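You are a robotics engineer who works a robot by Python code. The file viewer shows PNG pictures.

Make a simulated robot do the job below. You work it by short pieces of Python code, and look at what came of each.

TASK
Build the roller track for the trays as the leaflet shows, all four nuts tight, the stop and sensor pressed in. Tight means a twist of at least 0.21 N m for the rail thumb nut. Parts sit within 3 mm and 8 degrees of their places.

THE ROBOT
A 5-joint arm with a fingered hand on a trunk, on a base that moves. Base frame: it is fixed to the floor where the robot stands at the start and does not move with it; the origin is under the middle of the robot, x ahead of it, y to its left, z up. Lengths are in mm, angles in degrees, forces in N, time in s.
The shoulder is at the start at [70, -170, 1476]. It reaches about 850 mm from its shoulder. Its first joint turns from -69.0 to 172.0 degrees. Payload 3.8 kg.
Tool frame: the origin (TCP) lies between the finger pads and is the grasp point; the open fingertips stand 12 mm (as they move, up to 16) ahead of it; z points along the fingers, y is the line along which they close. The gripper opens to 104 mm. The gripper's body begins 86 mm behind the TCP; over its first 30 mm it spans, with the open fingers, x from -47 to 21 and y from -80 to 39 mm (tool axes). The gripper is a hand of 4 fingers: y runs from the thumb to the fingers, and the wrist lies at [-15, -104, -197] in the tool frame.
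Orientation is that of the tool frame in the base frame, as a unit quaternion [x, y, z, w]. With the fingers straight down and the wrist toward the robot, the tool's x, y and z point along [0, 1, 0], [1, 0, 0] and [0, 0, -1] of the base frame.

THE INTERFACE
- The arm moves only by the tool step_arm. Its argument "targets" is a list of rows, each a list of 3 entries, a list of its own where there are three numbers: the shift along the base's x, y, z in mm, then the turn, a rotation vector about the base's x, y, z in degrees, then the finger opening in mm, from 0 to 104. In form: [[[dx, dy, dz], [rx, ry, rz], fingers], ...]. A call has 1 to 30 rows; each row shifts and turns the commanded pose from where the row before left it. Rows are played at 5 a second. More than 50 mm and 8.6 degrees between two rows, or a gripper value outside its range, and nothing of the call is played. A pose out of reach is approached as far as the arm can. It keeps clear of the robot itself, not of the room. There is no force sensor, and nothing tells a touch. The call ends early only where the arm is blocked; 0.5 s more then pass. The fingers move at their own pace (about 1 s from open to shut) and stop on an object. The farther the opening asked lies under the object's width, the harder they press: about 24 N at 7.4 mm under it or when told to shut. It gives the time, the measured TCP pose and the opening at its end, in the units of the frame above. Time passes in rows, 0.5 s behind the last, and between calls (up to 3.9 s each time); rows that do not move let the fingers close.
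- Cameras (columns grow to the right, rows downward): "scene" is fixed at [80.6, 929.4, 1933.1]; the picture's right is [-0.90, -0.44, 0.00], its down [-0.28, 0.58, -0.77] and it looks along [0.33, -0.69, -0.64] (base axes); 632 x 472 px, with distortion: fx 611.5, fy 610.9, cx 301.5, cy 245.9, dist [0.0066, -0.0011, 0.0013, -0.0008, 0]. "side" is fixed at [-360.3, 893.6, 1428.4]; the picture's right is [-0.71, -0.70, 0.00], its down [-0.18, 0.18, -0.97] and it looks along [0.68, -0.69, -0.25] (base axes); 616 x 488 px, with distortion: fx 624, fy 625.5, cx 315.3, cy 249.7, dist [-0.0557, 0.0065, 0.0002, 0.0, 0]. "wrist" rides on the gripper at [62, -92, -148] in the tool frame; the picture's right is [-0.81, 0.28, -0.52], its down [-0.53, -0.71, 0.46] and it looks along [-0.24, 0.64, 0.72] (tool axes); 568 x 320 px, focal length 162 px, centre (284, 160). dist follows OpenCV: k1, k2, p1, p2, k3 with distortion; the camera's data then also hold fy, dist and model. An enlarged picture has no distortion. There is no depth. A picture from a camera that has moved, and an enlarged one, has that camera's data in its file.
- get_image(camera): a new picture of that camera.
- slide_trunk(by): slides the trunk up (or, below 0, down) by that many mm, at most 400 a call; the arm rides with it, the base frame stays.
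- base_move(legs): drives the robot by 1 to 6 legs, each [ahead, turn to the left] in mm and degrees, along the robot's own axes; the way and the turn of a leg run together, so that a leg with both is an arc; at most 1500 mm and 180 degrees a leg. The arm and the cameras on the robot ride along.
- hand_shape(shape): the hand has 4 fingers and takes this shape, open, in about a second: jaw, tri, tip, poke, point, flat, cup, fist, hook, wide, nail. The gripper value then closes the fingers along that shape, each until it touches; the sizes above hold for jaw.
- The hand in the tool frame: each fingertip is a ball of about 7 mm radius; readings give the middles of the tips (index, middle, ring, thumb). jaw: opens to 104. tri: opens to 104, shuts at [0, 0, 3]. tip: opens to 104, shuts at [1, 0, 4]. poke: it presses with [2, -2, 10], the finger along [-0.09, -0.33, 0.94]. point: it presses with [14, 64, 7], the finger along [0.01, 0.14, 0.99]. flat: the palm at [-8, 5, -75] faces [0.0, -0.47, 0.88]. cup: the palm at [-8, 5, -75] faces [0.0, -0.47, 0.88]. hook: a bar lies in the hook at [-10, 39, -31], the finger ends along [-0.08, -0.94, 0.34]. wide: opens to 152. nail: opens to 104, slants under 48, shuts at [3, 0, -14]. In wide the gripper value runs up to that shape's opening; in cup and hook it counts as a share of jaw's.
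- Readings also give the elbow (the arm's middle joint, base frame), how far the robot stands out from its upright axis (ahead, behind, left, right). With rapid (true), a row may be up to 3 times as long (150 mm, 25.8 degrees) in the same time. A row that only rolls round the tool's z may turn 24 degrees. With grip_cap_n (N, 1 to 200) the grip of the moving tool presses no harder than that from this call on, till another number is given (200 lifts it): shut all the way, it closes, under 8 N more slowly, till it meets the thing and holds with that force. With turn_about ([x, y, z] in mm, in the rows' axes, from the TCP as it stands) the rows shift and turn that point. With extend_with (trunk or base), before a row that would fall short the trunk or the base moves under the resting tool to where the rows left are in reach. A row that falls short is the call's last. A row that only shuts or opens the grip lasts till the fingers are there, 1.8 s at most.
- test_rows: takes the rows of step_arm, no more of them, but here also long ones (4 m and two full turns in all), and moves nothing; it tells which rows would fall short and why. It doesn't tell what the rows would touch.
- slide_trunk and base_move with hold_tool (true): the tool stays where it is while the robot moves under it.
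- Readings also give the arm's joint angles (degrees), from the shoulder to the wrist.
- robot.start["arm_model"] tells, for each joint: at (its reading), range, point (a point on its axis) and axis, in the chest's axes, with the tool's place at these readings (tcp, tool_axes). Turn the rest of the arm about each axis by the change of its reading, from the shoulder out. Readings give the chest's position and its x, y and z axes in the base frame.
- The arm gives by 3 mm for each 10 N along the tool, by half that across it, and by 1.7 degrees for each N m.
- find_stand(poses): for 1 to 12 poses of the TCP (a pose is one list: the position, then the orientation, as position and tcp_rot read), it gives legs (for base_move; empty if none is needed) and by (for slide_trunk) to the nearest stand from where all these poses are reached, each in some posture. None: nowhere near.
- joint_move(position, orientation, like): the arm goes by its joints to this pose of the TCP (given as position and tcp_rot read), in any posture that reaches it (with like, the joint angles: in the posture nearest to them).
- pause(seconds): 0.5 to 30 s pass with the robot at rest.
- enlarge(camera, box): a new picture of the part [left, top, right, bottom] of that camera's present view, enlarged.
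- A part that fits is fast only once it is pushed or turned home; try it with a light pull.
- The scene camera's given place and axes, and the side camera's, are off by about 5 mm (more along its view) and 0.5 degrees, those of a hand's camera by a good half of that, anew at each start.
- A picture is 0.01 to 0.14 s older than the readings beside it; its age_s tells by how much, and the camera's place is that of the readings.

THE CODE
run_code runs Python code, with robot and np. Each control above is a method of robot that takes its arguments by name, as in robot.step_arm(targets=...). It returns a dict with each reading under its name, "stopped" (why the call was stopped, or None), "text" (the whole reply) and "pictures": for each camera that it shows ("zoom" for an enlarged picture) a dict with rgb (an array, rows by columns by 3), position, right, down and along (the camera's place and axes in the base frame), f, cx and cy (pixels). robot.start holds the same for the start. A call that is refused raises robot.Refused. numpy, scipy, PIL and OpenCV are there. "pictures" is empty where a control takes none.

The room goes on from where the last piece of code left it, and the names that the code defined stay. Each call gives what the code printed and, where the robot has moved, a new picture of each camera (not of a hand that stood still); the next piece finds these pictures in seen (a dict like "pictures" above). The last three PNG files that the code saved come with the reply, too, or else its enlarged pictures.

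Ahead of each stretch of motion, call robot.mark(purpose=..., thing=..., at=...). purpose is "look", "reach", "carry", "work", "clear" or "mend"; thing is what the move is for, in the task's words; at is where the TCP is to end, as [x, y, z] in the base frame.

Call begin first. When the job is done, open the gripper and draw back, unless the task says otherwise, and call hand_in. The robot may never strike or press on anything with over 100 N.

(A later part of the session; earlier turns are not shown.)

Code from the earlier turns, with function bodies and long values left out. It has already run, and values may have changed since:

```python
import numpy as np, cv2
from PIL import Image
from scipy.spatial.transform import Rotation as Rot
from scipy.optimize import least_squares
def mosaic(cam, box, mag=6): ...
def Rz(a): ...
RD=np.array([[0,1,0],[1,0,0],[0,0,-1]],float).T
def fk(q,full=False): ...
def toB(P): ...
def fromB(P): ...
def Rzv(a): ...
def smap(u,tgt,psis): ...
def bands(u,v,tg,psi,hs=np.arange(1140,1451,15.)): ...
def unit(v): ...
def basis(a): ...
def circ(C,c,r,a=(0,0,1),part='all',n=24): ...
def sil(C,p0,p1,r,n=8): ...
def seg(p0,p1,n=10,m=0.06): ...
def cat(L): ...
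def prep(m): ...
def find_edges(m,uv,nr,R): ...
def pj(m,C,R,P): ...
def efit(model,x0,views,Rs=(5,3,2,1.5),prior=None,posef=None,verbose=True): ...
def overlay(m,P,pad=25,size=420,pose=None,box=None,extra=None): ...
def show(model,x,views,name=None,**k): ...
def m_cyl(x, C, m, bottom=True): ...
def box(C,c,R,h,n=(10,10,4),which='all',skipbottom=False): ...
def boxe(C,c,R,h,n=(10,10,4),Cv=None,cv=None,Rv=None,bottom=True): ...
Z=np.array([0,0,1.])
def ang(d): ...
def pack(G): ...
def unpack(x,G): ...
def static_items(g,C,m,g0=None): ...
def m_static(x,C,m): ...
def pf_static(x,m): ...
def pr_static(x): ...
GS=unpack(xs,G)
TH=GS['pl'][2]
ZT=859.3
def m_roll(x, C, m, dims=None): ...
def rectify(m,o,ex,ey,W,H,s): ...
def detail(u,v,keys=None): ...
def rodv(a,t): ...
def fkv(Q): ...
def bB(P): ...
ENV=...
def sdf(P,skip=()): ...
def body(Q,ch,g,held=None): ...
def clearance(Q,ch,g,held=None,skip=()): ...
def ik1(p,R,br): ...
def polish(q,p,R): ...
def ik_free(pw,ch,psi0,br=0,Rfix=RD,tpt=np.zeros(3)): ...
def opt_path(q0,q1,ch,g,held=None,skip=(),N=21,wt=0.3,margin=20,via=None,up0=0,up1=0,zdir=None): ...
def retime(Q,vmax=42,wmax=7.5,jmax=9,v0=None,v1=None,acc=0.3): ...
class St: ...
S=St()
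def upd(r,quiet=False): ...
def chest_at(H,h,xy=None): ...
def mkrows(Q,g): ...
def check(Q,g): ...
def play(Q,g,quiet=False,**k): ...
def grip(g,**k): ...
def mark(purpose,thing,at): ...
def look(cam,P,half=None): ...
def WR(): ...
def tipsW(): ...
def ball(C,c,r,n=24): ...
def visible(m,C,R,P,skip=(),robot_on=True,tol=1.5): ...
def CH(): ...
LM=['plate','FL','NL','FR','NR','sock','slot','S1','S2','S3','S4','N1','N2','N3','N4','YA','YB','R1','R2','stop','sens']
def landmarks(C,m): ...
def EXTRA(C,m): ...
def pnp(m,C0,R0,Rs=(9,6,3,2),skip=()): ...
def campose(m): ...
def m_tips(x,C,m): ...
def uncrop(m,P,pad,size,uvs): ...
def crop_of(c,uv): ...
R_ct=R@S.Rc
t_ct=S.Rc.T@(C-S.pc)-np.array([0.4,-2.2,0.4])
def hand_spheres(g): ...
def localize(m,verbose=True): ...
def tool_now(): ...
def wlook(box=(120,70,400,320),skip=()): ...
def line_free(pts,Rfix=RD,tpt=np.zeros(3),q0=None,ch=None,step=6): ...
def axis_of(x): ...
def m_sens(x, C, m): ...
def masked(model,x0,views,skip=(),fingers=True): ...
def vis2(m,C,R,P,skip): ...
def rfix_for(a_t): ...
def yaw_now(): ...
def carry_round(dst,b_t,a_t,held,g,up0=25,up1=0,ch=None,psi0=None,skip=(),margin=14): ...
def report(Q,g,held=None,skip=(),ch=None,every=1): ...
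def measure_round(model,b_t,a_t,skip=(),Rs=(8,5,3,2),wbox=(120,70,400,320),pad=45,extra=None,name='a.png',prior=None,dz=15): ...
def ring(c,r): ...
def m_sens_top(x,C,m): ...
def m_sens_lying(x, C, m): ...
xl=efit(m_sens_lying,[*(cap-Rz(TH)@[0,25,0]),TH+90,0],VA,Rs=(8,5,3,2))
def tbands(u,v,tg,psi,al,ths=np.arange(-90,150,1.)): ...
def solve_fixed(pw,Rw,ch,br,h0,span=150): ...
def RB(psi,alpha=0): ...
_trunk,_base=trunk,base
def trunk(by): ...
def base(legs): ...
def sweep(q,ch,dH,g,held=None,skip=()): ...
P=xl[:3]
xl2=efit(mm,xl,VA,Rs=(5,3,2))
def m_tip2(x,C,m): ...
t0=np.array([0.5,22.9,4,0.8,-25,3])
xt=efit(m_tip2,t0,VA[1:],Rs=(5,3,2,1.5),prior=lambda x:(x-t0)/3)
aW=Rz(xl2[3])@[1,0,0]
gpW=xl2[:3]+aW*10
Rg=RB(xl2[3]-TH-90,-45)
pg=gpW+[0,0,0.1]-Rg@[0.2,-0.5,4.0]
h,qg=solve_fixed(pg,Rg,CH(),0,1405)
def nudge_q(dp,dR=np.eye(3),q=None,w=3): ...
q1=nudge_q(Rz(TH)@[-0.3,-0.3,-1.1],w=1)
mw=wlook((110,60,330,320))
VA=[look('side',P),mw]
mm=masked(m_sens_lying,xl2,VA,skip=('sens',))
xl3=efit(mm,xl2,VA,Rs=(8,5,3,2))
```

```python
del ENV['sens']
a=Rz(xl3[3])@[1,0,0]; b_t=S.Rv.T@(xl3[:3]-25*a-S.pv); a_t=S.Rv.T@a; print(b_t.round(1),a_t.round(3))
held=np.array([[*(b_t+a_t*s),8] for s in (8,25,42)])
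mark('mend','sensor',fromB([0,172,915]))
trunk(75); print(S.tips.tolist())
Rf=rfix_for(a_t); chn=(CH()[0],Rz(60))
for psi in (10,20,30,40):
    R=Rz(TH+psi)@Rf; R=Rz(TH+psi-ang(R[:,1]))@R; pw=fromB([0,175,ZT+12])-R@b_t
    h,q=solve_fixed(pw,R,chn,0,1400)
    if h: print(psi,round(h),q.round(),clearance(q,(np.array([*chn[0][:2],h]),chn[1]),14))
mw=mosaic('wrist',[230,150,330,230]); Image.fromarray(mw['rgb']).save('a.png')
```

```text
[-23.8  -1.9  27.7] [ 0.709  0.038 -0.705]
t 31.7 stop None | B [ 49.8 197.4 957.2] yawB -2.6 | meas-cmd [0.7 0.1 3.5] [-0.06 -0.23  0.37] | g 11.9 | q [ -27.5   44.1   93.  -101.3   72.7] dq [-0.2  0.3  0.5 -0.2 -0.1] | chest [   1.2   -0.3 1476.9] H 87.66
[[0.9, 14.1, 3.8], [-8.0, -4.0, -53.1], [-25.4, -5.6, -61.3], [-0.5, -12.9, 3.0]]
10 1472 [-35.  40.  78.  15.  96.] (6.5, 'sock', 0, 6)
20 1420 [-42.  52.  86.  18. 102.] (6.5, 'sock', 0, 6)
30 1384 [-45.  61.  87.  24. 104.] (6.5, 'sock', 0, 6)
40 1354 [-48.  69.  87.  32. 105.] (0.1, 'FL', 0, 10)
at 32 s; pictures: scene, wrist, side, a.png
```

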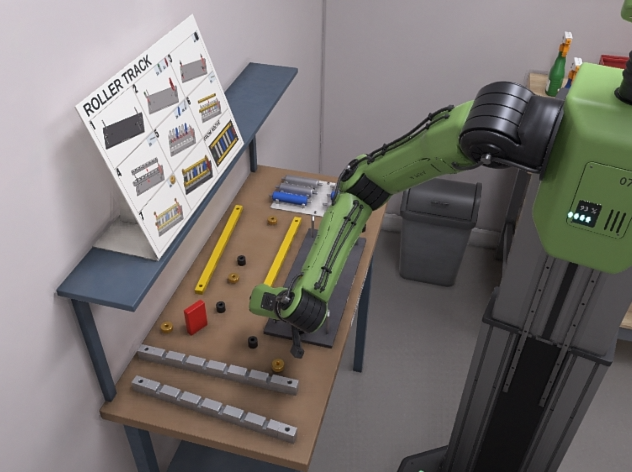

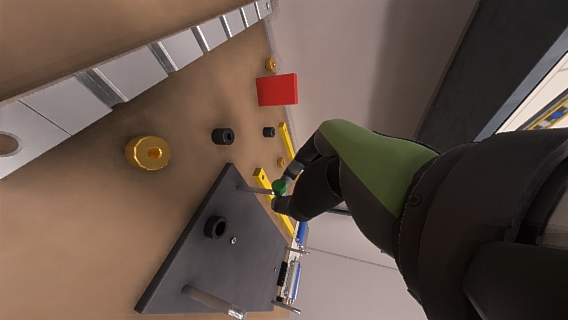

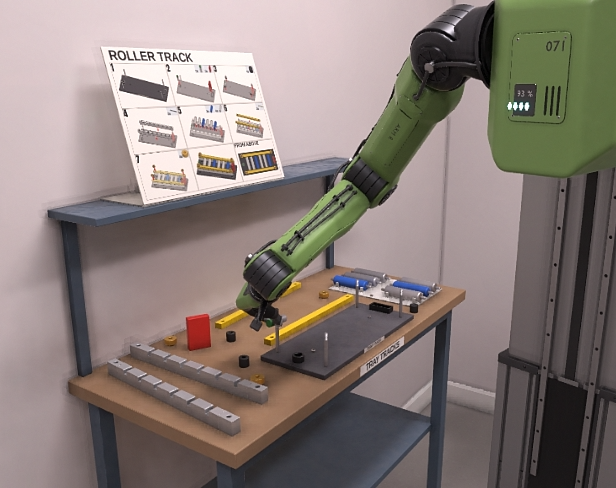

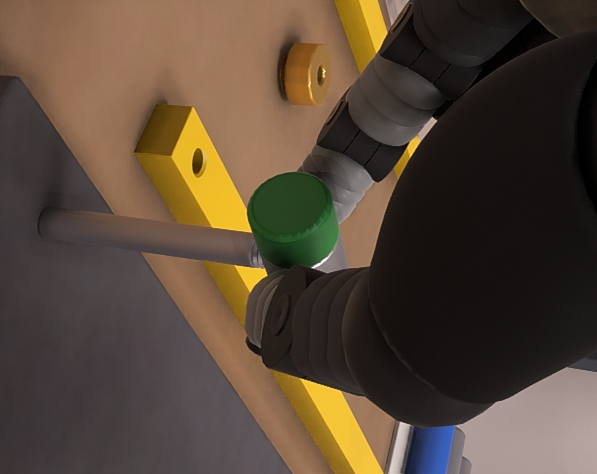

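```python
def place_R(a_t,psi):
    R=rfix_for(a_t); return Rz(TH+psi-ang(R[:,1]))@R
chn=(CH()[0],Rz(60)); R=place_R(a_t,24); pw=fromB([0,175,ZT+12])-R@b_t; h,qp=solve_fixed(pw,R,chn,0,1400); print(h,qp.round())
Q=retime(opt_path(S.q,qp,CH(),14,held=held,wt=0,margin=15),vmax=35,wmax=7); report(Q,14,held,every=3); sw=sweep(qp,CH(),-27.7,14,held); print(sw); t=check(Q,0); print(t)
if sw[0]>10 and t.startswith('every') and clearance(Q[2:],CH(),14,held)[0]>2:
    play(Q,0); base([[0,-27.4]]); print(S.tips.tolist())
    x,b_t,a_t=measure_round(m_sens,b_t,a_t,wbox=(130,100,400,320))
```

```text
1404.0902544811704 [-43.  56.  87.  20. 103.]
   [ 48. 198. 957.] yaw -3 tilt 45 q [ -27.   44.   93. -101.   73.] clear 9 FL 25
   [ 59. 230. 945.] yaw 5 tilt 36 q [-29.  45.  95. -90.  75.] clear 25 FL 25
   [ 67. 291. 933.] yaw 17 tilt 19 q [-34.  49.  97. -69.  81.] clear 38 R1 0
   [ 53. 349. 932.] yaw 29 tilt 3 q [-38.  53.  97. -45.  87.] clear 15 R1 25
   [ 20. 389. 940.] yaw 40 tilt 16 q [-41.  55.  94. -20.  93.] clear 36 R1 25
   [-24. 409. 963.] yaw 48 tilt 35 q [-43.  56.  89.   6.  99.] clear 45 R2 25
   [-49. 412. 984.] yaw 52 tilt 45 q [-43.  56.  87.  20. 103.] clear 63 R2 25
(42.5, 'FL', 0, 7, -28)
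every row is in reach
t 35.8 stop None | B [-45.5 413.5 984.8] yawB 51.7 | meas-cmd [0.8 0.6 0.6] [ 0.12 -0.01  0.03] | g 11.2 | q [-43.1  55.7  86.3  20.1 103.1] dq [ 0.2  0.2 -0.3  0.2  0.2] | chest [   1.4    0.1 1480.6] H 87.66
t 37.7 stop None | B [  6.1 173.6 984.4] yawB 24.0 | meas-cmd [ 3.2 -0.2  1.2] [-0.06  0.07  0.12] | g 11.2 | q [-43.2  56.   86.4  20.2 103.4] dq [ 0.1  0.5 -0.2  0.3  0.5] | chest [   1.5   -0.1 1479.7] H 59.89
[[0.0, 13.9, 4.2], [-8.0, -4.0, -53.1], [-25.4, -5.6, -61.3], [-0.5, -12.9, 3.0]]
fit med 0.17 used [274] [281]
tool B [  2.53 172.74 984.8 ] vs expected [ 0.95 -1.18  0.72] dH 0.06 vs reading [-3.4 -1.5  0.4] H 59.95 tilt err [ 0.02  0.17 -0.  ]
fit med 0.21 used [32, 38, 17] [38, 39, 17]
foot B [  1.69 176.66 946.11] lean B [-0.06 -0.47] in tool [-24.73  -0.55  30.02] [ 0.705  0.031 -0.708] change [-0.9   1.31  2.32]
at 38 s; pictures: scene, wrist, side, a.png
```

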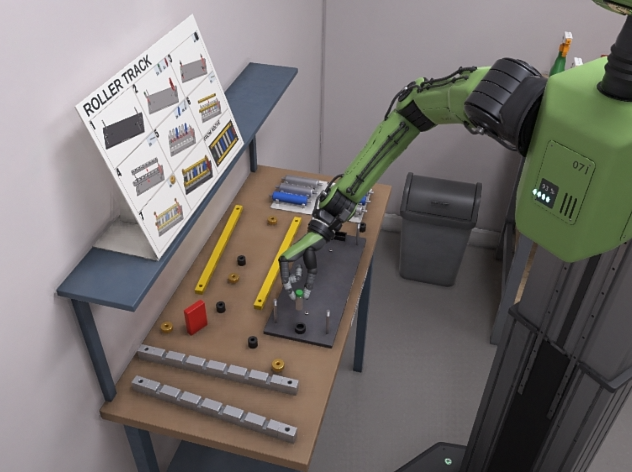

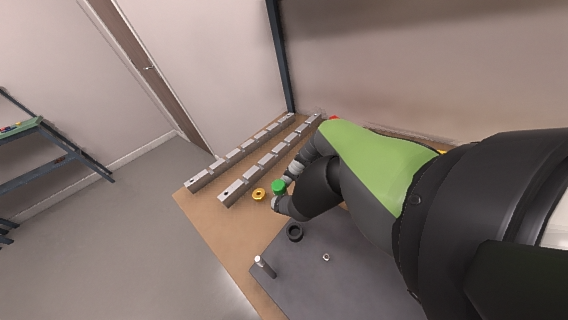

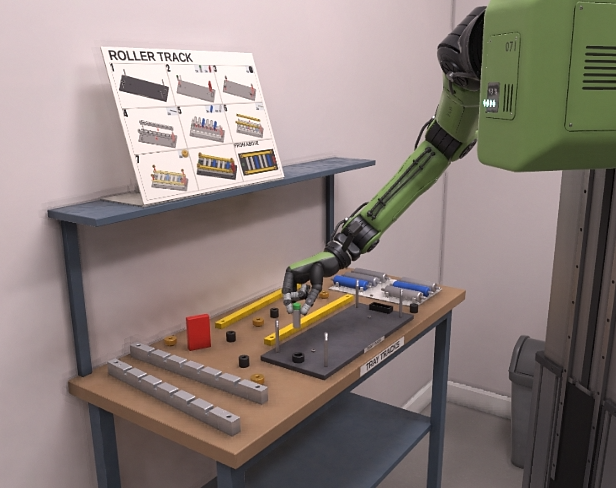

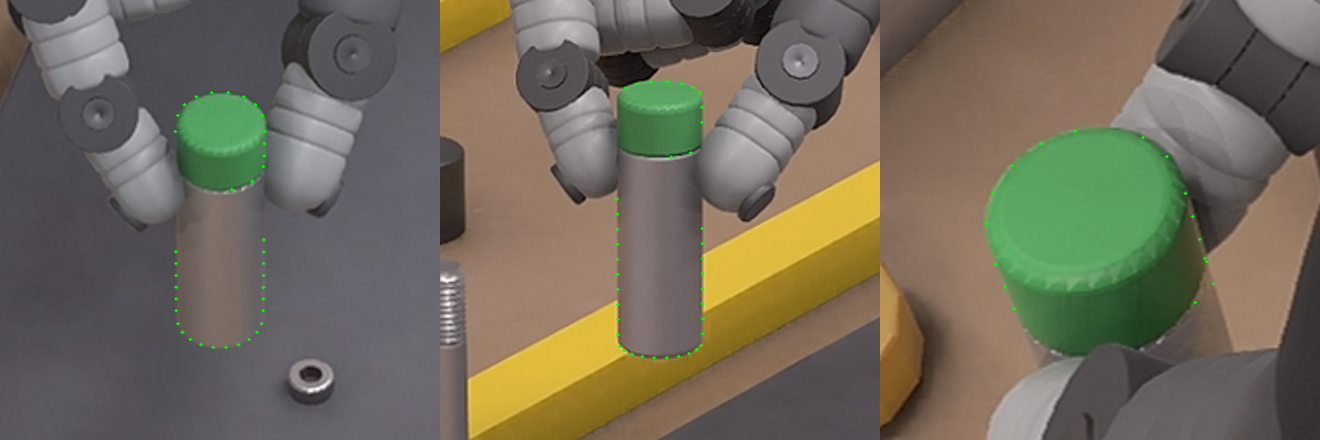

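```python
mark('mend','sensor',fromB([1,172,927]))
trunk(-56.5); print(S.tips.tolist())
x,b_t,a_t=measure_round(m_sens,b_t,a_t,wbox=(130,100,400,320),extra=ring(fromB([0,175,ZT+26]),12.5))
```

```text
t 39.0 stop None | B [  4.7 173.8 929. ] yawB 23.9 | meas-cmd [ 3.  -1.   1.5] [ 0.1 -0.   0. ] | g 11.2 | q [-43.1  55.8  86.2  20.2 103.1] dq [ 0.2  0.3 -0.4  0.3  0.2] | chest [   0.2    0.1 1423.8] H 59.93
[[0.0, 13.9, 4.2], [-8.0, -4.0, -53.1], [-25.4, -5.6, -61.3], [-0.5, -12.9, 3.0]]
fit med 0.17 used [245] [252]
tool B [  2.56 173.21 928.04] vs expected [-0.04  0.47 -0.26] dH -0.05 vs reading [-2. -1. -1.] H 59.89 tilt err [ 0.11  0.03 -0.  ]
fit med 0.28 used [37, 39, 16] [39, 39, 16]
foot B [  1.72 177.02 889.9 ] lean B [-0.07 -0.67] in tool [-24.41  -0.69  29.56] [ 0.703  0.033 -0.711] change [ 0.32 -0.14 -0.46]
at 39 s; pictures: scene, wrist, side, a.png
```

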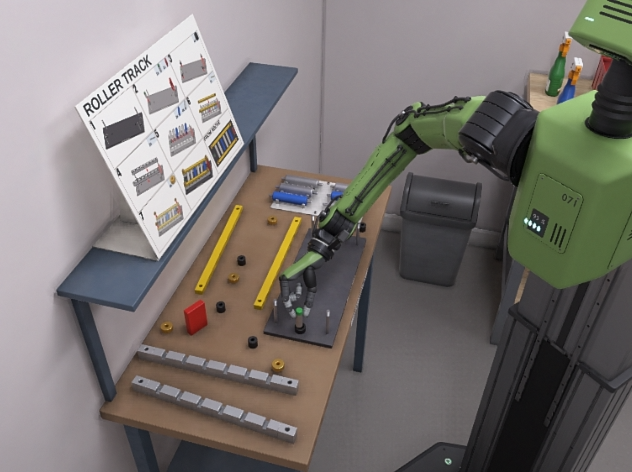

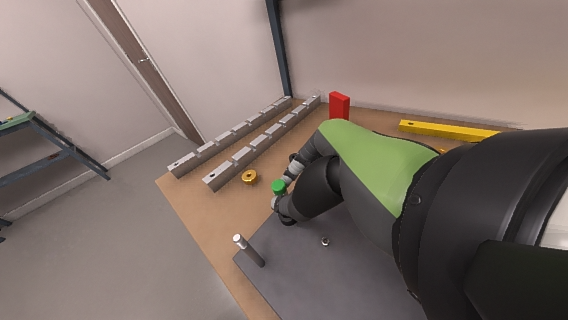

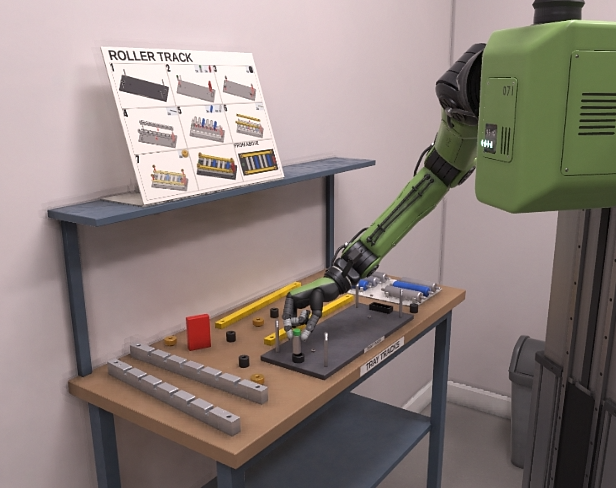

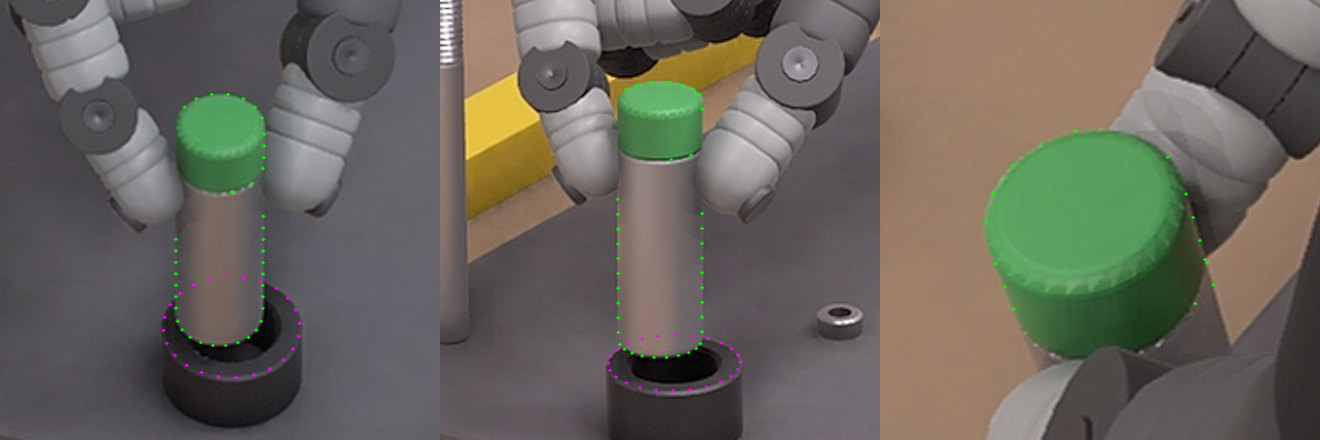

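```python
Rf=rfix_for(a_t)
Qa=line_free([fromB([0,175,ZT+26+2.5])],Rf,b_t,step=2); Qb=line_free([fromB([0,175,ZT+12-0.5])],Rf,b_t,q0=Qa[-1],step=2.5)
Q=np.vstack([Qa,Qb[1:]]); report(Q,14,every=4)
mark('work','sensor',fromB([1,172,909])); play(Q,0); print(S.tips.tolist())
x,b_t,a_t=measure_round(m_sens_top,b_t,a_t,wbox=(130,100,400,320),extra=ring(fromB([0,175,ZT+26]),12.5),dz=30)
```

```text
[  3. 173. 928.] yaw 24 tilt 45 q [-43.  56.  87.  20. 103.] clear 9 FL 9
   [  1. 172. 921.] yaw 22 tilt 45 q [-43.  54.  87.  18. 102.] clear 12 FL 9
   [  1. 172. 911.] yaw 20 tilt 45 q [-42.  52.  86.  17. 101.] clear 10 sock 6
   [  1. 172. 909.] yaw 19 tilt 45 q [-42.  51.  86.  17. 101.] clear 8 sock 6
t 41.0 stop None | B [  2.5 173.1 910.3] yawB 19.6 | meas-cmd [2.3 0.3 3.2] [0.06 0.29 0.17] | g 11.4 | q [-41.7  52.   85.6  17.1 102.1] dq [-0.1  0.9 -0.1  0.3  0.9] | chest [   0.4   -0.3 1422.4] H 59.93
[[0.0, 13.9, 4.2], [-8.0, -4.0, -53.1], [-25.4, -5.6, -61.3], [-0.5, -12.9, 3.0]]
fit med 0.18 used [254] [266]
tool B [  0.75 172.3  910.36] vs expected [0.01 0.74 1.35] dH 0.39 vs reading [-1.6 -1.1  0.1] H 60.28 tilt err [ 0.13  0.28 -0.  ]
fit med 0.22 used [29, 28, 23] [29, 29, 24]
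foot B [  0.18 175.31 872.5 ] lean B [-0.15  0.59] in tool [-24.6   -0.65  28.94] [ 0.713  0.031 -0.7  ] change [-0.18  0.05 -0.62]
at 41 s; pictures: scene, wrist, side, a.png
```

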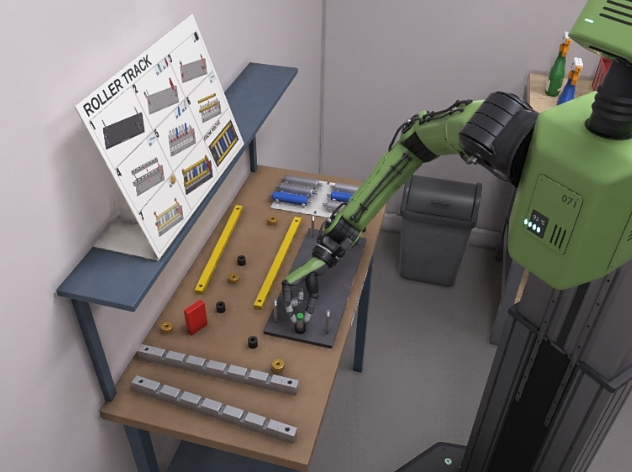

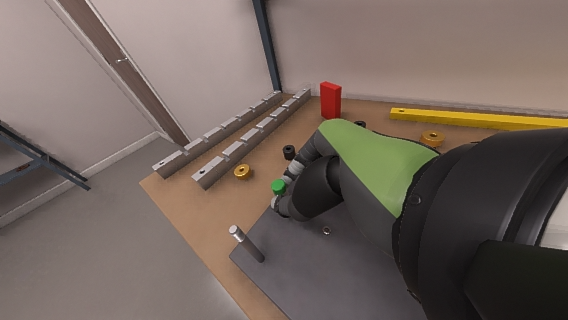

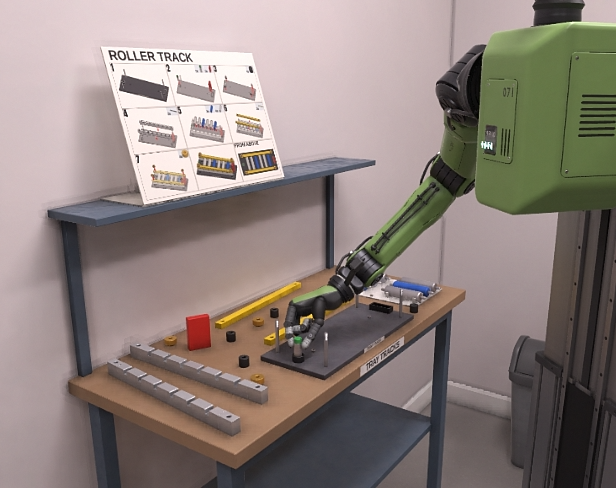

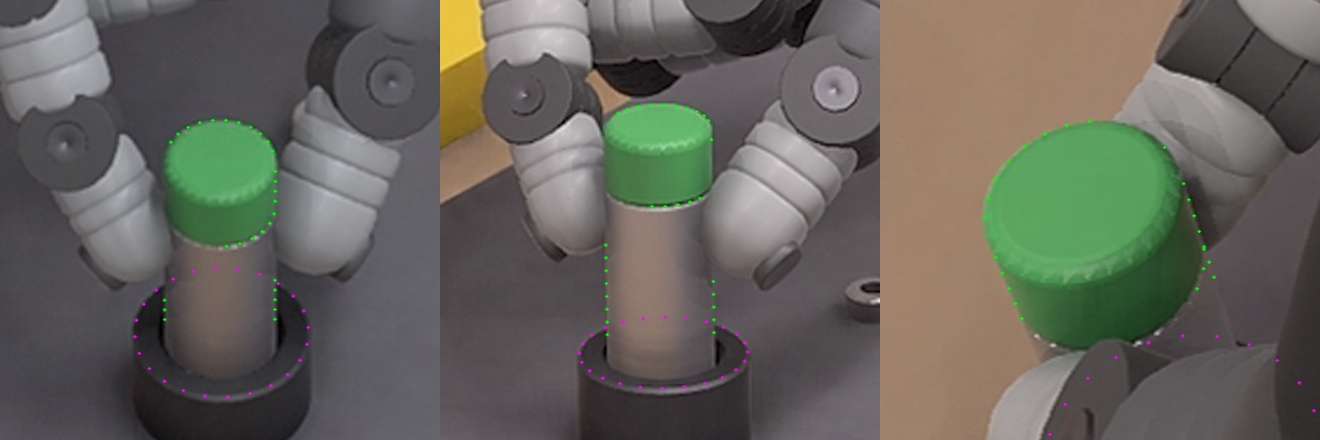

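```python
p,R=tool_now(); Rf=rfix_for(a_t)
Q=line_free([p+R@b_t+[0,0,-5]],Rf,b_t,step=1.7); Q=np.vstack([Q[:1],Q])
mark('work','sensor',p+[0,0,-5]); che0=CH(); play(Q,0,grip_cap_n=12); print(S.tips.tolist())
x,b2,a2=measure_round(m_sens_top,b_t+R.T@Z*3,a_t,wbox=(130,100,400,320),extra=ring(fromB([0,175,ZT+26]),12.5),dz=30)
```

```text
t 42.3 stop None | B [  3.9 172.4 907.2] yawB 18.3 | meas-cmd [4.9 0.9 5.4] [0.07 0.16 0.42] | g 13.0 | q [-40.8  50.7  84.4  17.6 102.2] dq [ 0.   1.1 -0.1  0.4  0.9] | chest [  -1.4   -0.9 1421.6] H 59.92
[[1.6, 11.5, 2.8], [-8.1, -1.6, -58.7], [-24.7, -3.8, -65.9], [1.3, -12.5, 3.3]]
fit med 0.18 used [275] [283]
tool B [  1.32 172.03 906.78] vs expected [0.35 0.33 1.45] dH 0.07 vs reading [-2.5 -0.8 -0.4] H 60.35 tilt err [0.23 0.02 0.  ]
fit med 0.22 used [26, 25, 27] [26, 26, 30]
foot B [  0.26 174.79 871.47] lean B [-0.32  0.16] in tool [-23.21  -1.28  26.74] [ 0.719  0.028 -0.694] change [-0.72 -0.73 -0.07]
at 42 s; pictures: scene, wrist, side, a.png
```

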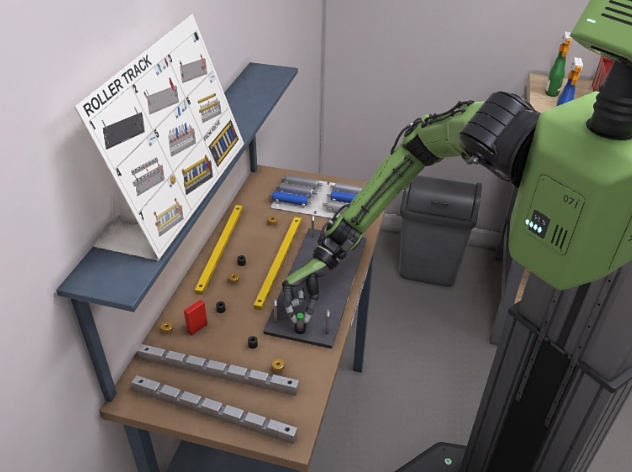

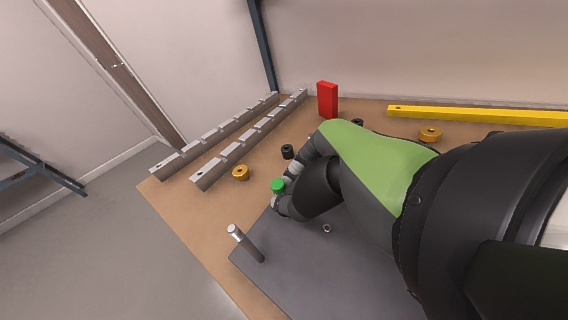

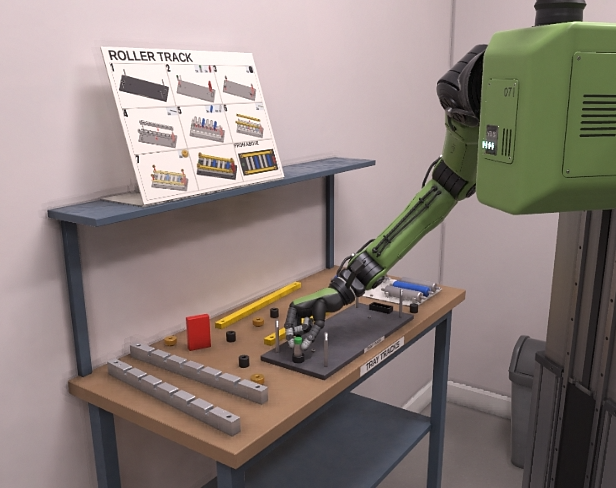

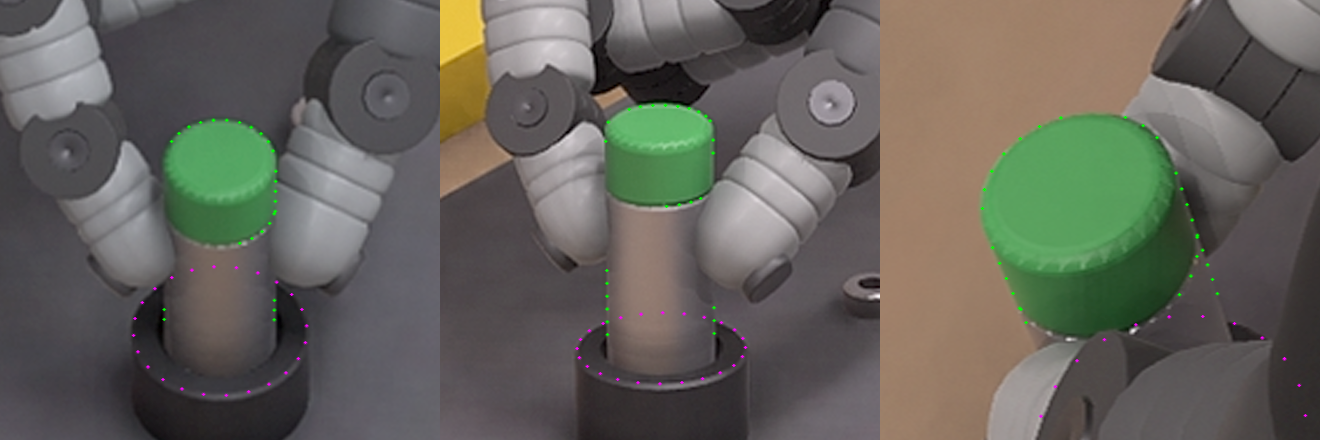

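```python
p,R=tool_now(); Rf=Rz(-yaw_now())@R
Q=line_free([p+[0,0,8.5]],Rf,step=2.2)
mark('work','sensor',p+[0,0,6]); play(Q,0,grip_cap_n=3); print(S.tips.tolist())
p,R=tool_now(); x,b2,a2=measure_round(m_sens_top,R.T@(fromB([0,175,872.5])-p+[0,0,2.5]),R.T@Z,wbox=(130,100,400,320),extra=ring(fromB([0,175,ZT+26]),12.5),dz=30,Rs=(10,6,3,2))
```

```text
t 43.4 stop None | B [  3.  172.6 910.8] yawB 19.9 | meas-cmd [ 2.4  0.8 -0.3] [-0.12  0.36 -0.04] | g 11.1 | q [-41.9  52.4  85.4  17.9 102.8] dq [-0.1  0.7  0.1 -0.3  0.8] | chest [   0.9   -0.7 1423.2] H 59.94
[[0.2, 14.0, 4.0], [-7.9, -3.3, -55.1], [-25.0, -4.8, -62.2], [-0.7, -12.6, 3.1]]
fit med 0.31 used [142] [255]
tool B [  1.33 171.08 910.67] vs expected [ 0.19 -0.91 -4.64] dH -0.65 vs reading [-1.4 -1.8 -0.1] H 59.71 tilt err [ 0.6   0.22 -0.  ]
fit med 0.28 used [29, 25, 21] [29, 29, 21]
foot B [ -0.27 175.92 871.05] lean B [ 0.4  -1.91] in tool [-25.04  -1.18  31.11] [ 0.697  0.028 -0.716] change [1.43 0.25 0.57]
at 43 s; pictures: scene, wrist, side, a.png
```

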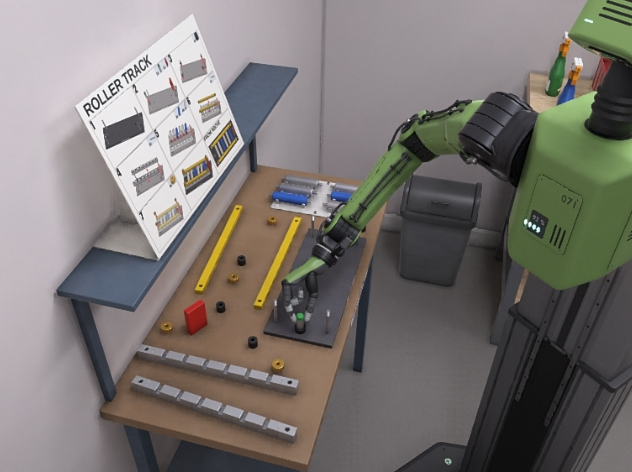

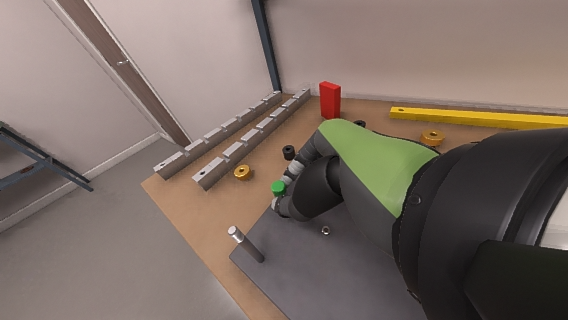

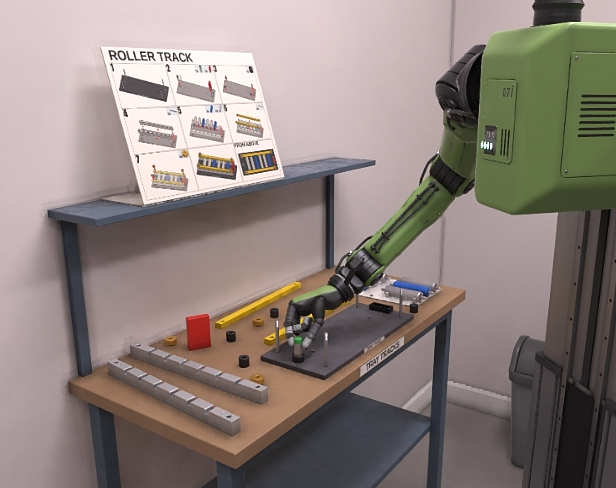

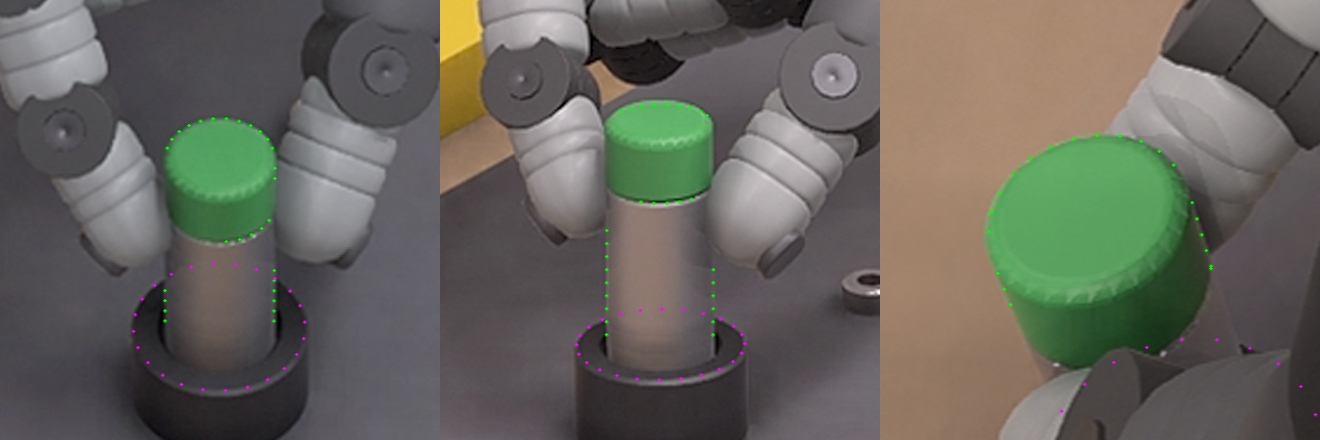

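```python
def pnp(m,C0,R0,Rs=(16,9,5,3,2),skip=()):
    P,Tg=landmarks(C0,dict(m,position=C0)); ok=visible(m,C0,R0,P,skip); P,Tg=P[ok],Tg[ok]
    pf=lambda x,m:(C0+x[:3],Rot.from_rotvec(np.radians(x[3:])).as_matrix()@R0); m['rs']=1.5
    x=efit(lambda x,C,m:(P,Tg),np.zeros(6),[m],Rs=Rs,posef=pf,prior=lambda x:x/[6,6,6,1,1,1],verbose=False)
    C,R=pf(x,m); uv=pj(m,C,R,P); t=pj(m,C,R,P+Tg*0.1)-uv; t/=np.linalg.norm(t,axis=1)[:,None]+1e-12; off,w=find_edges(m,uv,np.c_[-t[:,1],t[:,0]],4)
    m['qual']=float(((np.abs(off)<1.2)&(w>0.3)).mean()); m['pose']=(C,R); m['lm']=P; return m['pose']
def wlook(box=(120,70,400,320),skip=()):
    m=mosaic('wrist',list(box)); p,R=tool_now(); pnp(m,p+R@t_ct,R_ct@R.T,skip=skip)
    if m['qual']<0.72:
        b=(m['qual'],m['pose']); pm=S.p+[-1.5,-1,-0.5]; pnp(m,pm+S.R@t_ct,R_ct@S.R.T,skip=skip,Rs=(9,5,3,2))
        if b[0]>m['qual']: m['qual'],m['pose']=b
    print('pnp',len(m['lm']),round(m['qual'],2),end=' '); localize(m); return m
S.che=(CH()[0]+[0,0,1.6],Rz(59.9)); print(CH()[0],S.ch[0])
S.che=(np.array([-1.6,-0.9,1423.0]),Rz(59.9)); print(toB(tool_now()[0]))
ENV['sens']=([0,175,ZT+12+25],[0,0,25],0,8)
stopW=np.array([*GS['stop'][:2],922.]); Rg=RB(GS['stop'][2]-TH-90); pg=stopW-Rg@[0,0,0]
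h,qg=solve_fixed(pg,Rg,CH(),0,1380); print(h,qg.round(1))
p,R=tool_now(); Rf=Rz(-yaw_now())@R
Qa=line_free([p+[0,0,25]],Rf)
qm,_=ik_free(fromB([30,215,1015]),CH(),10,0,Rot.from_rotvec([0.25,0,0]).as_matrix()@RD); print(qm)
Qb=opt_path(Qa[-1],qm,CH(),30,skip=('sens',),wt=0,up0=15); Q=retime(np.vstack([Qa,Qb[1:]]),vmax=35); report(Q,28,every=2)
chl=(np.array([*CH()[0][:2],h]),CH()[1]); print(clearance(qm,chl,104))
def near_q(pw,Rw,ch,q0,w=3):
    p1=ch[1].T@(pw-ch[0]); R1=ch[1].T@Rw
    def f(q):
        a,b=fk(q); return np.r_[a-p1,np.degrees(Rot.from_matrix(b@R1.T).as_rotvec())*w]
    return least_squares(f,q0).x
qh=near_q(pg+[0,0,30],Rg,chl,qg,w=0.3)
Q2=retime(opt_path(qm,qh,chl,40,wt=0.3,margin=12)); report(Q2,40,ch=chl,every=2)
```

```text
[   1.45479479    0.3476167  1424.0740673 ] [   0.9   -0.7 1423.2]
[ -1.81454983 172.08015138 911.19641157]
1378.0281660763112 [ 19.9  36.5  68.8 -77.5  68.4]
[-16.92279773  41.14935897 126.37909745 -99.25973908 106.7066311 ]
   [ -2. 172. 911.] yaw 20 tilt 46 q [-42.  52.  85.  18. 102.] clear 3 sens 6
   [ -2. 172. 932.] yaw 26 tilt 46 q [-44.  57.  87.  22. 104.] clear 3 sens 6
   [  2. 182. 950.] yaw 31 tilt 36 q [-49.  69.  96.  10. 106.] clear 19 sens 6
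   [ 15. 199. 955.] yaw 25 tilt 29 q [-48.  71. 104.  -7. 108.] clear 26 sens 12
   [ 28. 208. 961.] yaw 16 tilt 24 q [-45.  67. 110. -25. 108.] clear 32 FL 7
   [ 38. 212. 969.] yaw 4 tilt 21 q [-40.  62. 115. -42. 108.] clear 34 FL 6
   [ 43. 213. 981.] yaw -8 tilt 20 q [-34.  55. 120. -59. 108.] clear 38 FL 6
   [ 42. 213. 994.] yaw -21 tilt 18 q [-27.  49. 123. -77. 107.] clear 46 FL 6
   [  35.  214. 1008.] yaw -31 tilt 16 q [-20.  43. 126. -92. 107.] clear 58 FL 6
   [  30.  215. 1015.] yaw -36 tilt 14 q [-17.  41. 126. -99. 107.] clear 65 FL 6
(14.2, 'FL', 0, 6)
   [ 30. 215. 970.] yaw -36 tilt 14 q [-17.  41. 126. -99. 107.] clear 27 FL 6
   [ 54. 211. 962.] yaw -35 tilt 10 q [ -12.   40.  120. -100.  100.] clear 17 FL 6
   [116. 210. 953.] yaw -33 tilt 3 q [ -0.  39. 105. -99.  86.] clear 57 FL 12
   [188. 221. 957.] yaw -31 tilt 2 q [ 12.  39.  87. -91.  75.] clear 13 stop 0
   [229. 225. 953.] yaw -29 tilt 1 q [ 19.  38.  76. -84.  69.] clear 13 stop 6
   [235. 225. 952.] yaw -28 tilt 1 q [ 20.  38.  74. -83.  68.] clear 16 stop 12
at 43 s; pictures: none, as the robot has not moved
```

```python
qm,ps=ik_free(fromB([95,222,1008]),CH(),-10,0); print(qm,ps-TH)
Qb=opt_path(Qa[-1],qm,CH(),30,skip=('sens',),wt=0,up0=15); Q=retime(np.vstack([Qa,Qb[1:]]),vmax=35); print(clearance(Q,CH(),28,skip=('sens','sock')),clearance(qm,chl,104),check(Q,30))
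mark('clear','sensor',fromB([95,222,1008]))
grip(27); play(Q,np.r_[27,27,27,np.linspace(30,60,len(Q)-4)])
mark('reach','stop',pg)
r=robot.hand_shape(shape='tri'); upd(r)
trunk(h-CH()[0][2])
Q2=retime(opt_path(S.q,qh,CH(),50,wt=0.3,margin=12),vmax=30); print(clearance(Q2,CH(),45),check(Q2,40))
play(Q2,np.r_[np.linspace(70,34,len(Q2)-4),34,34,34]); print(S.tips.tolist())
def pose6(x): return np.asarray(x[:3]),Rot.from_rotvec(np.radians([x[3],x[4],0])).as_matrix()@Rz(x[5])
def box_model(h,n,x0,bottom=True):
    cv,Rv=pose6(x0)
    def f(x,C,m):
        c,R=pose6(x); return boxe(C,c,R,h,n,cv=cv,Rv=Rv,bottom=bottom)
    return f
LM.remove('stop'); mw=wlook()
x0=np.array([*GS['stop'][:2],ZT+37.3,0,0,GS['stop'][2]]); P=x0[:3]; VA=[look('scene',P+[0,0,20]),look('side',P+[0,0,20]),mw]
mm=masked(box_model([24.6,6.9,37.2],(10,4,14),x0),x0,VA,skip=('stop',)); xs_=efit(mm,x0,VA); print((xs_-x0).round(2)); show(mm,xs_,VA,'a.png',size=440,pad=50)
```

```text
[   1.6580519    36.87207139  107.23622152 -105.88852063   85.43601733] -35.54718730095037
(9.5, 'FL', 2, 9) (66.1, 'FL', 0, 19) every row is in reach
t 44.8 stop None | B [  3.6 172.2 913. ] yawB 19.9 | meas-cmd [3.4 0.8 1.6] [-0.09  0.23 -0.09] | g 26.6 | q [-41.9  52.4  85.3  18.1 102.9] dq [-0.1  0.7  0.  -0.1  0.9] | chest [   0.5   -1.  1423.3] H 59.93
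tips [[1.8, 21.8, 3.8], [-8.9, -4.8, -49.1], [-24.6, -7.0, -56.1], [-1.2, -21.5, 2.8]]
t 49.3 stop None | B [  99.8  221.7 1008.7] yawB -35.6 | meas-cmd [2.8 0.2 0.5] [ 0.15 -0.45 -0.07] | g 60.7 | q [   1.9   37.2  107.1 -105.7   85.5] dq [ 0.2  0.3 -0.1  0.2  0.1] | chest [   0.5   -0.9 1423.3] H 59.93
t 50.2 stop None | B [  99.9  221.5 1008.6] yawB -35.6 | meas-cmd [ 2.9 -0.   0.4] [ 0.15 -0.45 -0.07] | g 90.3 | q [   1.8   37.2  107.1 -105.7   85.5] dq [ 0.1  0.3 -0.1  0.2  0.1] | chest [   0.5   -0.9 1423.3] H 59.93
t 51.4 stop None | B [100.4 222.2 964.8] yawB -35.7 | meas-cmd [4.  0.5 1.3] [ 0.21 -0.54 -0.13] | g 94.5 | q [   1.9   37.2  107.2 -105.7   85.5] dq [ 0.2  0.3 -0.   0.2  0.1] | chest [  -0.2   -0.6 1378.6] H 59.93
(11.3, 'stop', 6, 0) every row is in reach
t 55.3 stop None | B [241.4 226.1 952.3] yawB -28.3 | meas-cmd [ 4.5  1.1 -0.2] [ 0.02  0.05 -0.08] | g 33.4 | q [ 20.9  37.9  72.6 -82.7  67.5] dq [ 0.7  0.  -1.   0.3 -0.5] | chest [   0.1   -0.7 1378.7] H 59.93
[[8.2, 23.5, 4.1], [-8.9, 23.6, 4.1], [-24.6, -7.0, -56.1], [0.1, -25.4, 2.4]]
pnp 181 0.83 tool B [239.1  223.97 951.85] vs expected [ 4.13 -0.75 -0.14] dH -0.0 vs reading [-1.9 -2.5 -0.4] H 59.9 tilt err [-0.03  0.07 -0.  ]
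fit med 0.37 used [68, 78, 62] [70, 80, 63]
[-0.02  0.17  0.14 -0.18  0.28 -0.96]
at 55 s; pictures: scene, wrist, side, a.png
```

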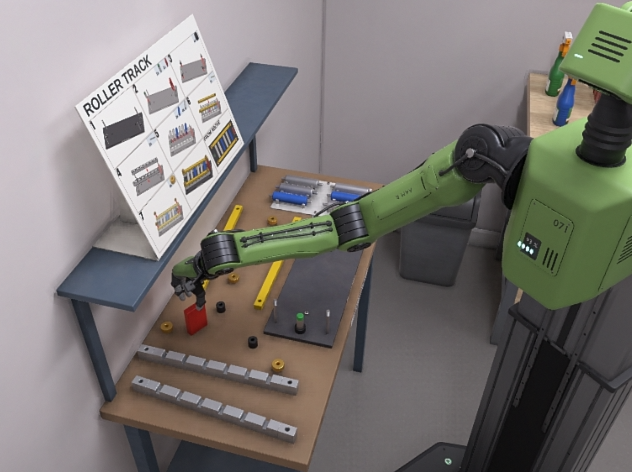

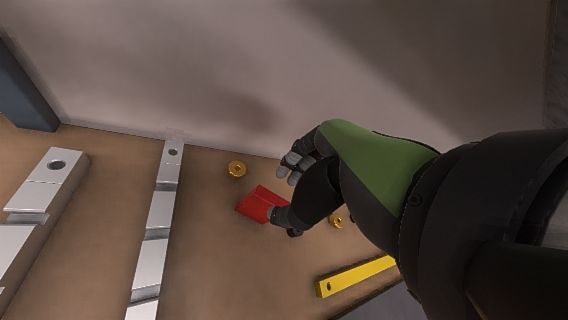

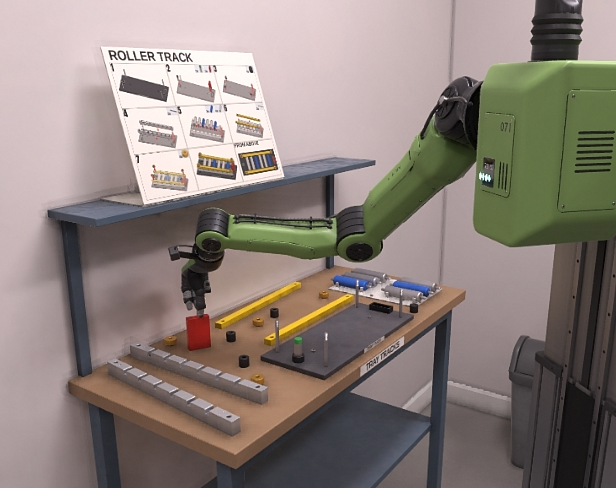

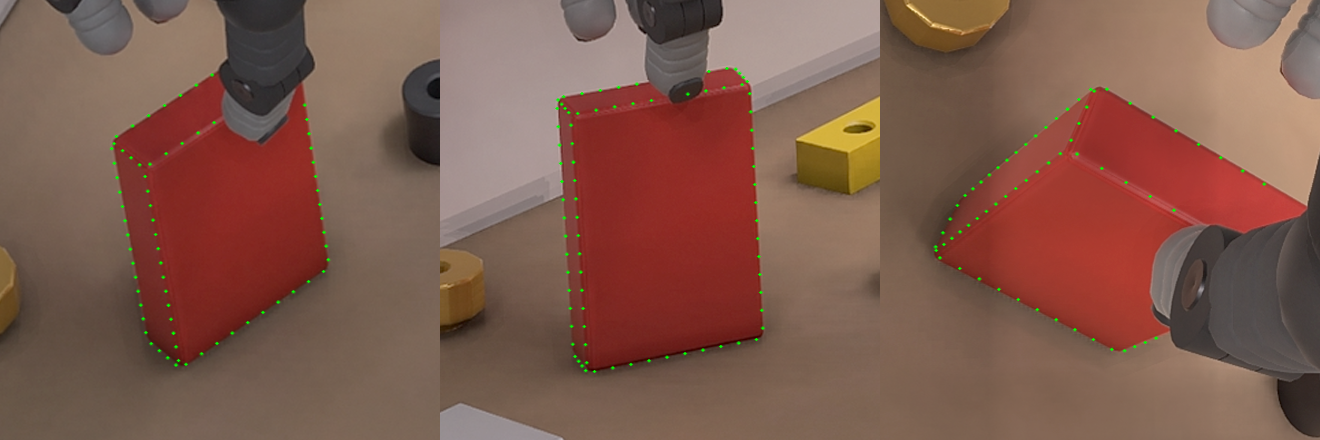

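```python
OFF=np.array([-1.7,-1.0,-0.3])
def resync(pt,Rt):
    ch=(S.ch[0]+OFF,Rz(S.H)); S.q=near_q(pt,Rt,ch,S.q,w=1.5); p,R=fk(S.q); S.che=(pt-ch[1]@p,ch[1]); S.pn,S.Rn=tool_now()
def localize(m,verbose=True):
    C,R=m['pose']; Rt=R.T@R_ct; pt=C-Rt@t_ct; pe,Re=tool_now(); S.pv,S.Rv=pt,Rt; resync(pt,Rt)
    S.looks.append(dict(pt=pt,Rt=Rt,q=S.q.copy(),ch=S.ch,p=S.p,R=S.R))
    if verbose: print('tool B',toB(pt).round(2),'vs expected',(Rz(-TH)@(pt-pe)).round(2),np.degrees(Rot.from_matrix(Rt@Re.T).as_rotvec()).round(2),'vs reading',(pt-S.p-OFF).round(1),'rot left',np.degrees(Rot.from_matrix(Rt@S.Rn.T).as_rotvec()).round(2))
def base(legs):
    h=CH()[0][2]; _base(legs); S.che=(np.array([*(S.ch[0]+OFF)[:2],h]),Rz(S.H))
localize(mw)
def line_fixed(pts,Rw,q0=None,ch=None,step=6,w=0.3):
    ch=ch or CH(); q=S.q if q0 is None else q0; cur=ch[0]+ch[1]@fk(q)[0]; Q=[q]
    for P in pts:
        P=np.array(P,float); n=max(1,int(np.ceil(np.linalg.norm(P-cur)/step)))
        for t in np.linspace(0,1,n+1)[1:]: Q.append(near_q(cur+(P-cur)*t,Rw,ch,Q[-1],w))
        cur=P
    return np.array(Q)
Rg=RB(GS['stop'][2]-0.4-TH-90); pg=stopW-Rg@[0,-0.5,0]
Q=retime(line_fixed([pg+[0,0,20],pg],Rg),vmax=12); report(Q,34,every=2); print(np.degrees(Rot.from_matrix(CH()[1]@fk(Q[-1])[1]@Rg.T).as_rotvec()))
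mark('reach','stop',pg); play(Q,np.linspace(32,26,len(Q)-1),grip_cap_n=10); grip(0)
def measure_box(h,n,c_t,R_t,skip=(),wbox=(120,70,400,320),Rs=(8,5,3,2),pad=50,pts=None,extra=None,size=440):
    mw=wlook(wbox); c=S.pn+S.Rn@c_t; R=S.Rn@R_t; x0=to6(c,R); P=c if pts is None else c+np.array(pts)@R.T
    VA=[look('scene',P),look('side',P),mw]; mm=masked(box_model(h,n,x0),x0,VA,skip); x=efit(mm,x0,VA,Rs=Rs,prior=lambda x:(x-x0)/[3,3,3,4,4,4])
    c,R=pose6(x); c2,R2=S.Rn.T@(c-S.pn),S.Rn.T@R
    print('part B',toB(c).round(2),'lean about u,v',(Rz(-TH)[:2,:2]@x[3:5]).round(2),'yawB',round(x[5]-TH,2),'| in tool',c2.round(2),'change',(c2-c_t).round(2),np.degrees(Rot.from_matrix(R2@R_t.T).as_rotvec()).round(2))
    show(mm,x,VA,'a.png',size=size,pad=pad,extra=extra); S.VA=VA; return x,c2,R2
def to6(c,R):
    a=R[:,2]; ax=np.cross(Z,a); n=np.linalg.norm(ax); rv=ax/max(n,1e-9)*np.arcsin(min(n,1)); Ry=Rot.from_rotvec(-rv).as_matrix()@R
    return np.array([*c,*np.degrees(rv[:2]),ang(Ry[:,0])])
p,R=tool_now(); c,Rp=pose6(x0); c_t,R_t=R.T@(c-p),R.T@Rp
x,c_t,R_t=measure_box([24.6,6.9,37.2],(10,4,14),c_t,R_t,skip=('stop',))
```

```text
tool B [239.1  223.97 951.85] vs expected [ 0.  0. -0.] [-0.03  0.07 -0.  ] vs reading [-0.2 -1.5 -0.1] rot left [-0.01 -0.01 -0.01]
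   [239. 224. 952.] yaw -28 tilt 1 q [ 21.  38.  72. -82.  68.] clear 11 stop 12
   [237. 225. 945.] yaw -29 tilt 1 q [ 20.  38.  72. -82.  68.] clear 8 stop 12
   [236. 225. 929.] yaw -28 tilt 0 q [ 20.  37.  70. -79.  69.] clear 8 stop 12
   [236. 225. 922.] yaw -28 tilt 0 q [ 20.  36.  68. -77.  69.] clear 8 stop 12
[0.13069356 0.10689035 0.05815569]
t 56.9 stop None | B [235.7 225.6 924.2] yawB -28.3 | meas-cmd [-1.5 -0.6  2.1] [-0.07 -0.22 -0.18] | g 26.4 | q [ 19.8  36.5  69.4 -78.2  68.9] dq [-0.3  0.1  1.1 -0.7  0.3] | chest [   0.1   -0.6 1378.7] H 59.93
t 58.0 stop None | B [235.8 225.3 924. ] yawB -28.3 | meas-cmd [-1.9 -1.7  2.7] [-0.07 -0.23 -0.18] | g 13.1 | q [ 19.7  36.6  69.4 -78.2  68.9] dq [-0.4  0.2  1.1 -0.7  0.3] | chest [   0.8    0.2 1378.1] H 59.93
tips [[9.4, 12.9, 3.4], [-8.5, 13.4, 4.2], [-24.6, -7.4, -57.7], [-0.2, -13.8, 2.6]]
pnp 145 0.75 tool B [234.3  225.17 922.36] vs expected [-1.31 -0.    0.36] [ 0.07 -0.02 -0.02] vs reading [ 0.2  0.6 -1.3] rot left [0.14 0.12 0.06]
fit med 0.48 used [53, 76, 58] [55, 76, 58]
part B [233.36 226.71 897.41] lean about u,v [-0.97 -1.88] yawB 61.21 | in tool [ 0.88 -1.56 24.95] change [ 0.92 -1.12 -0.45] [-1.96  0.08  0.93]
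at 58 s; pictures: scene, wrist, side, a.png
```

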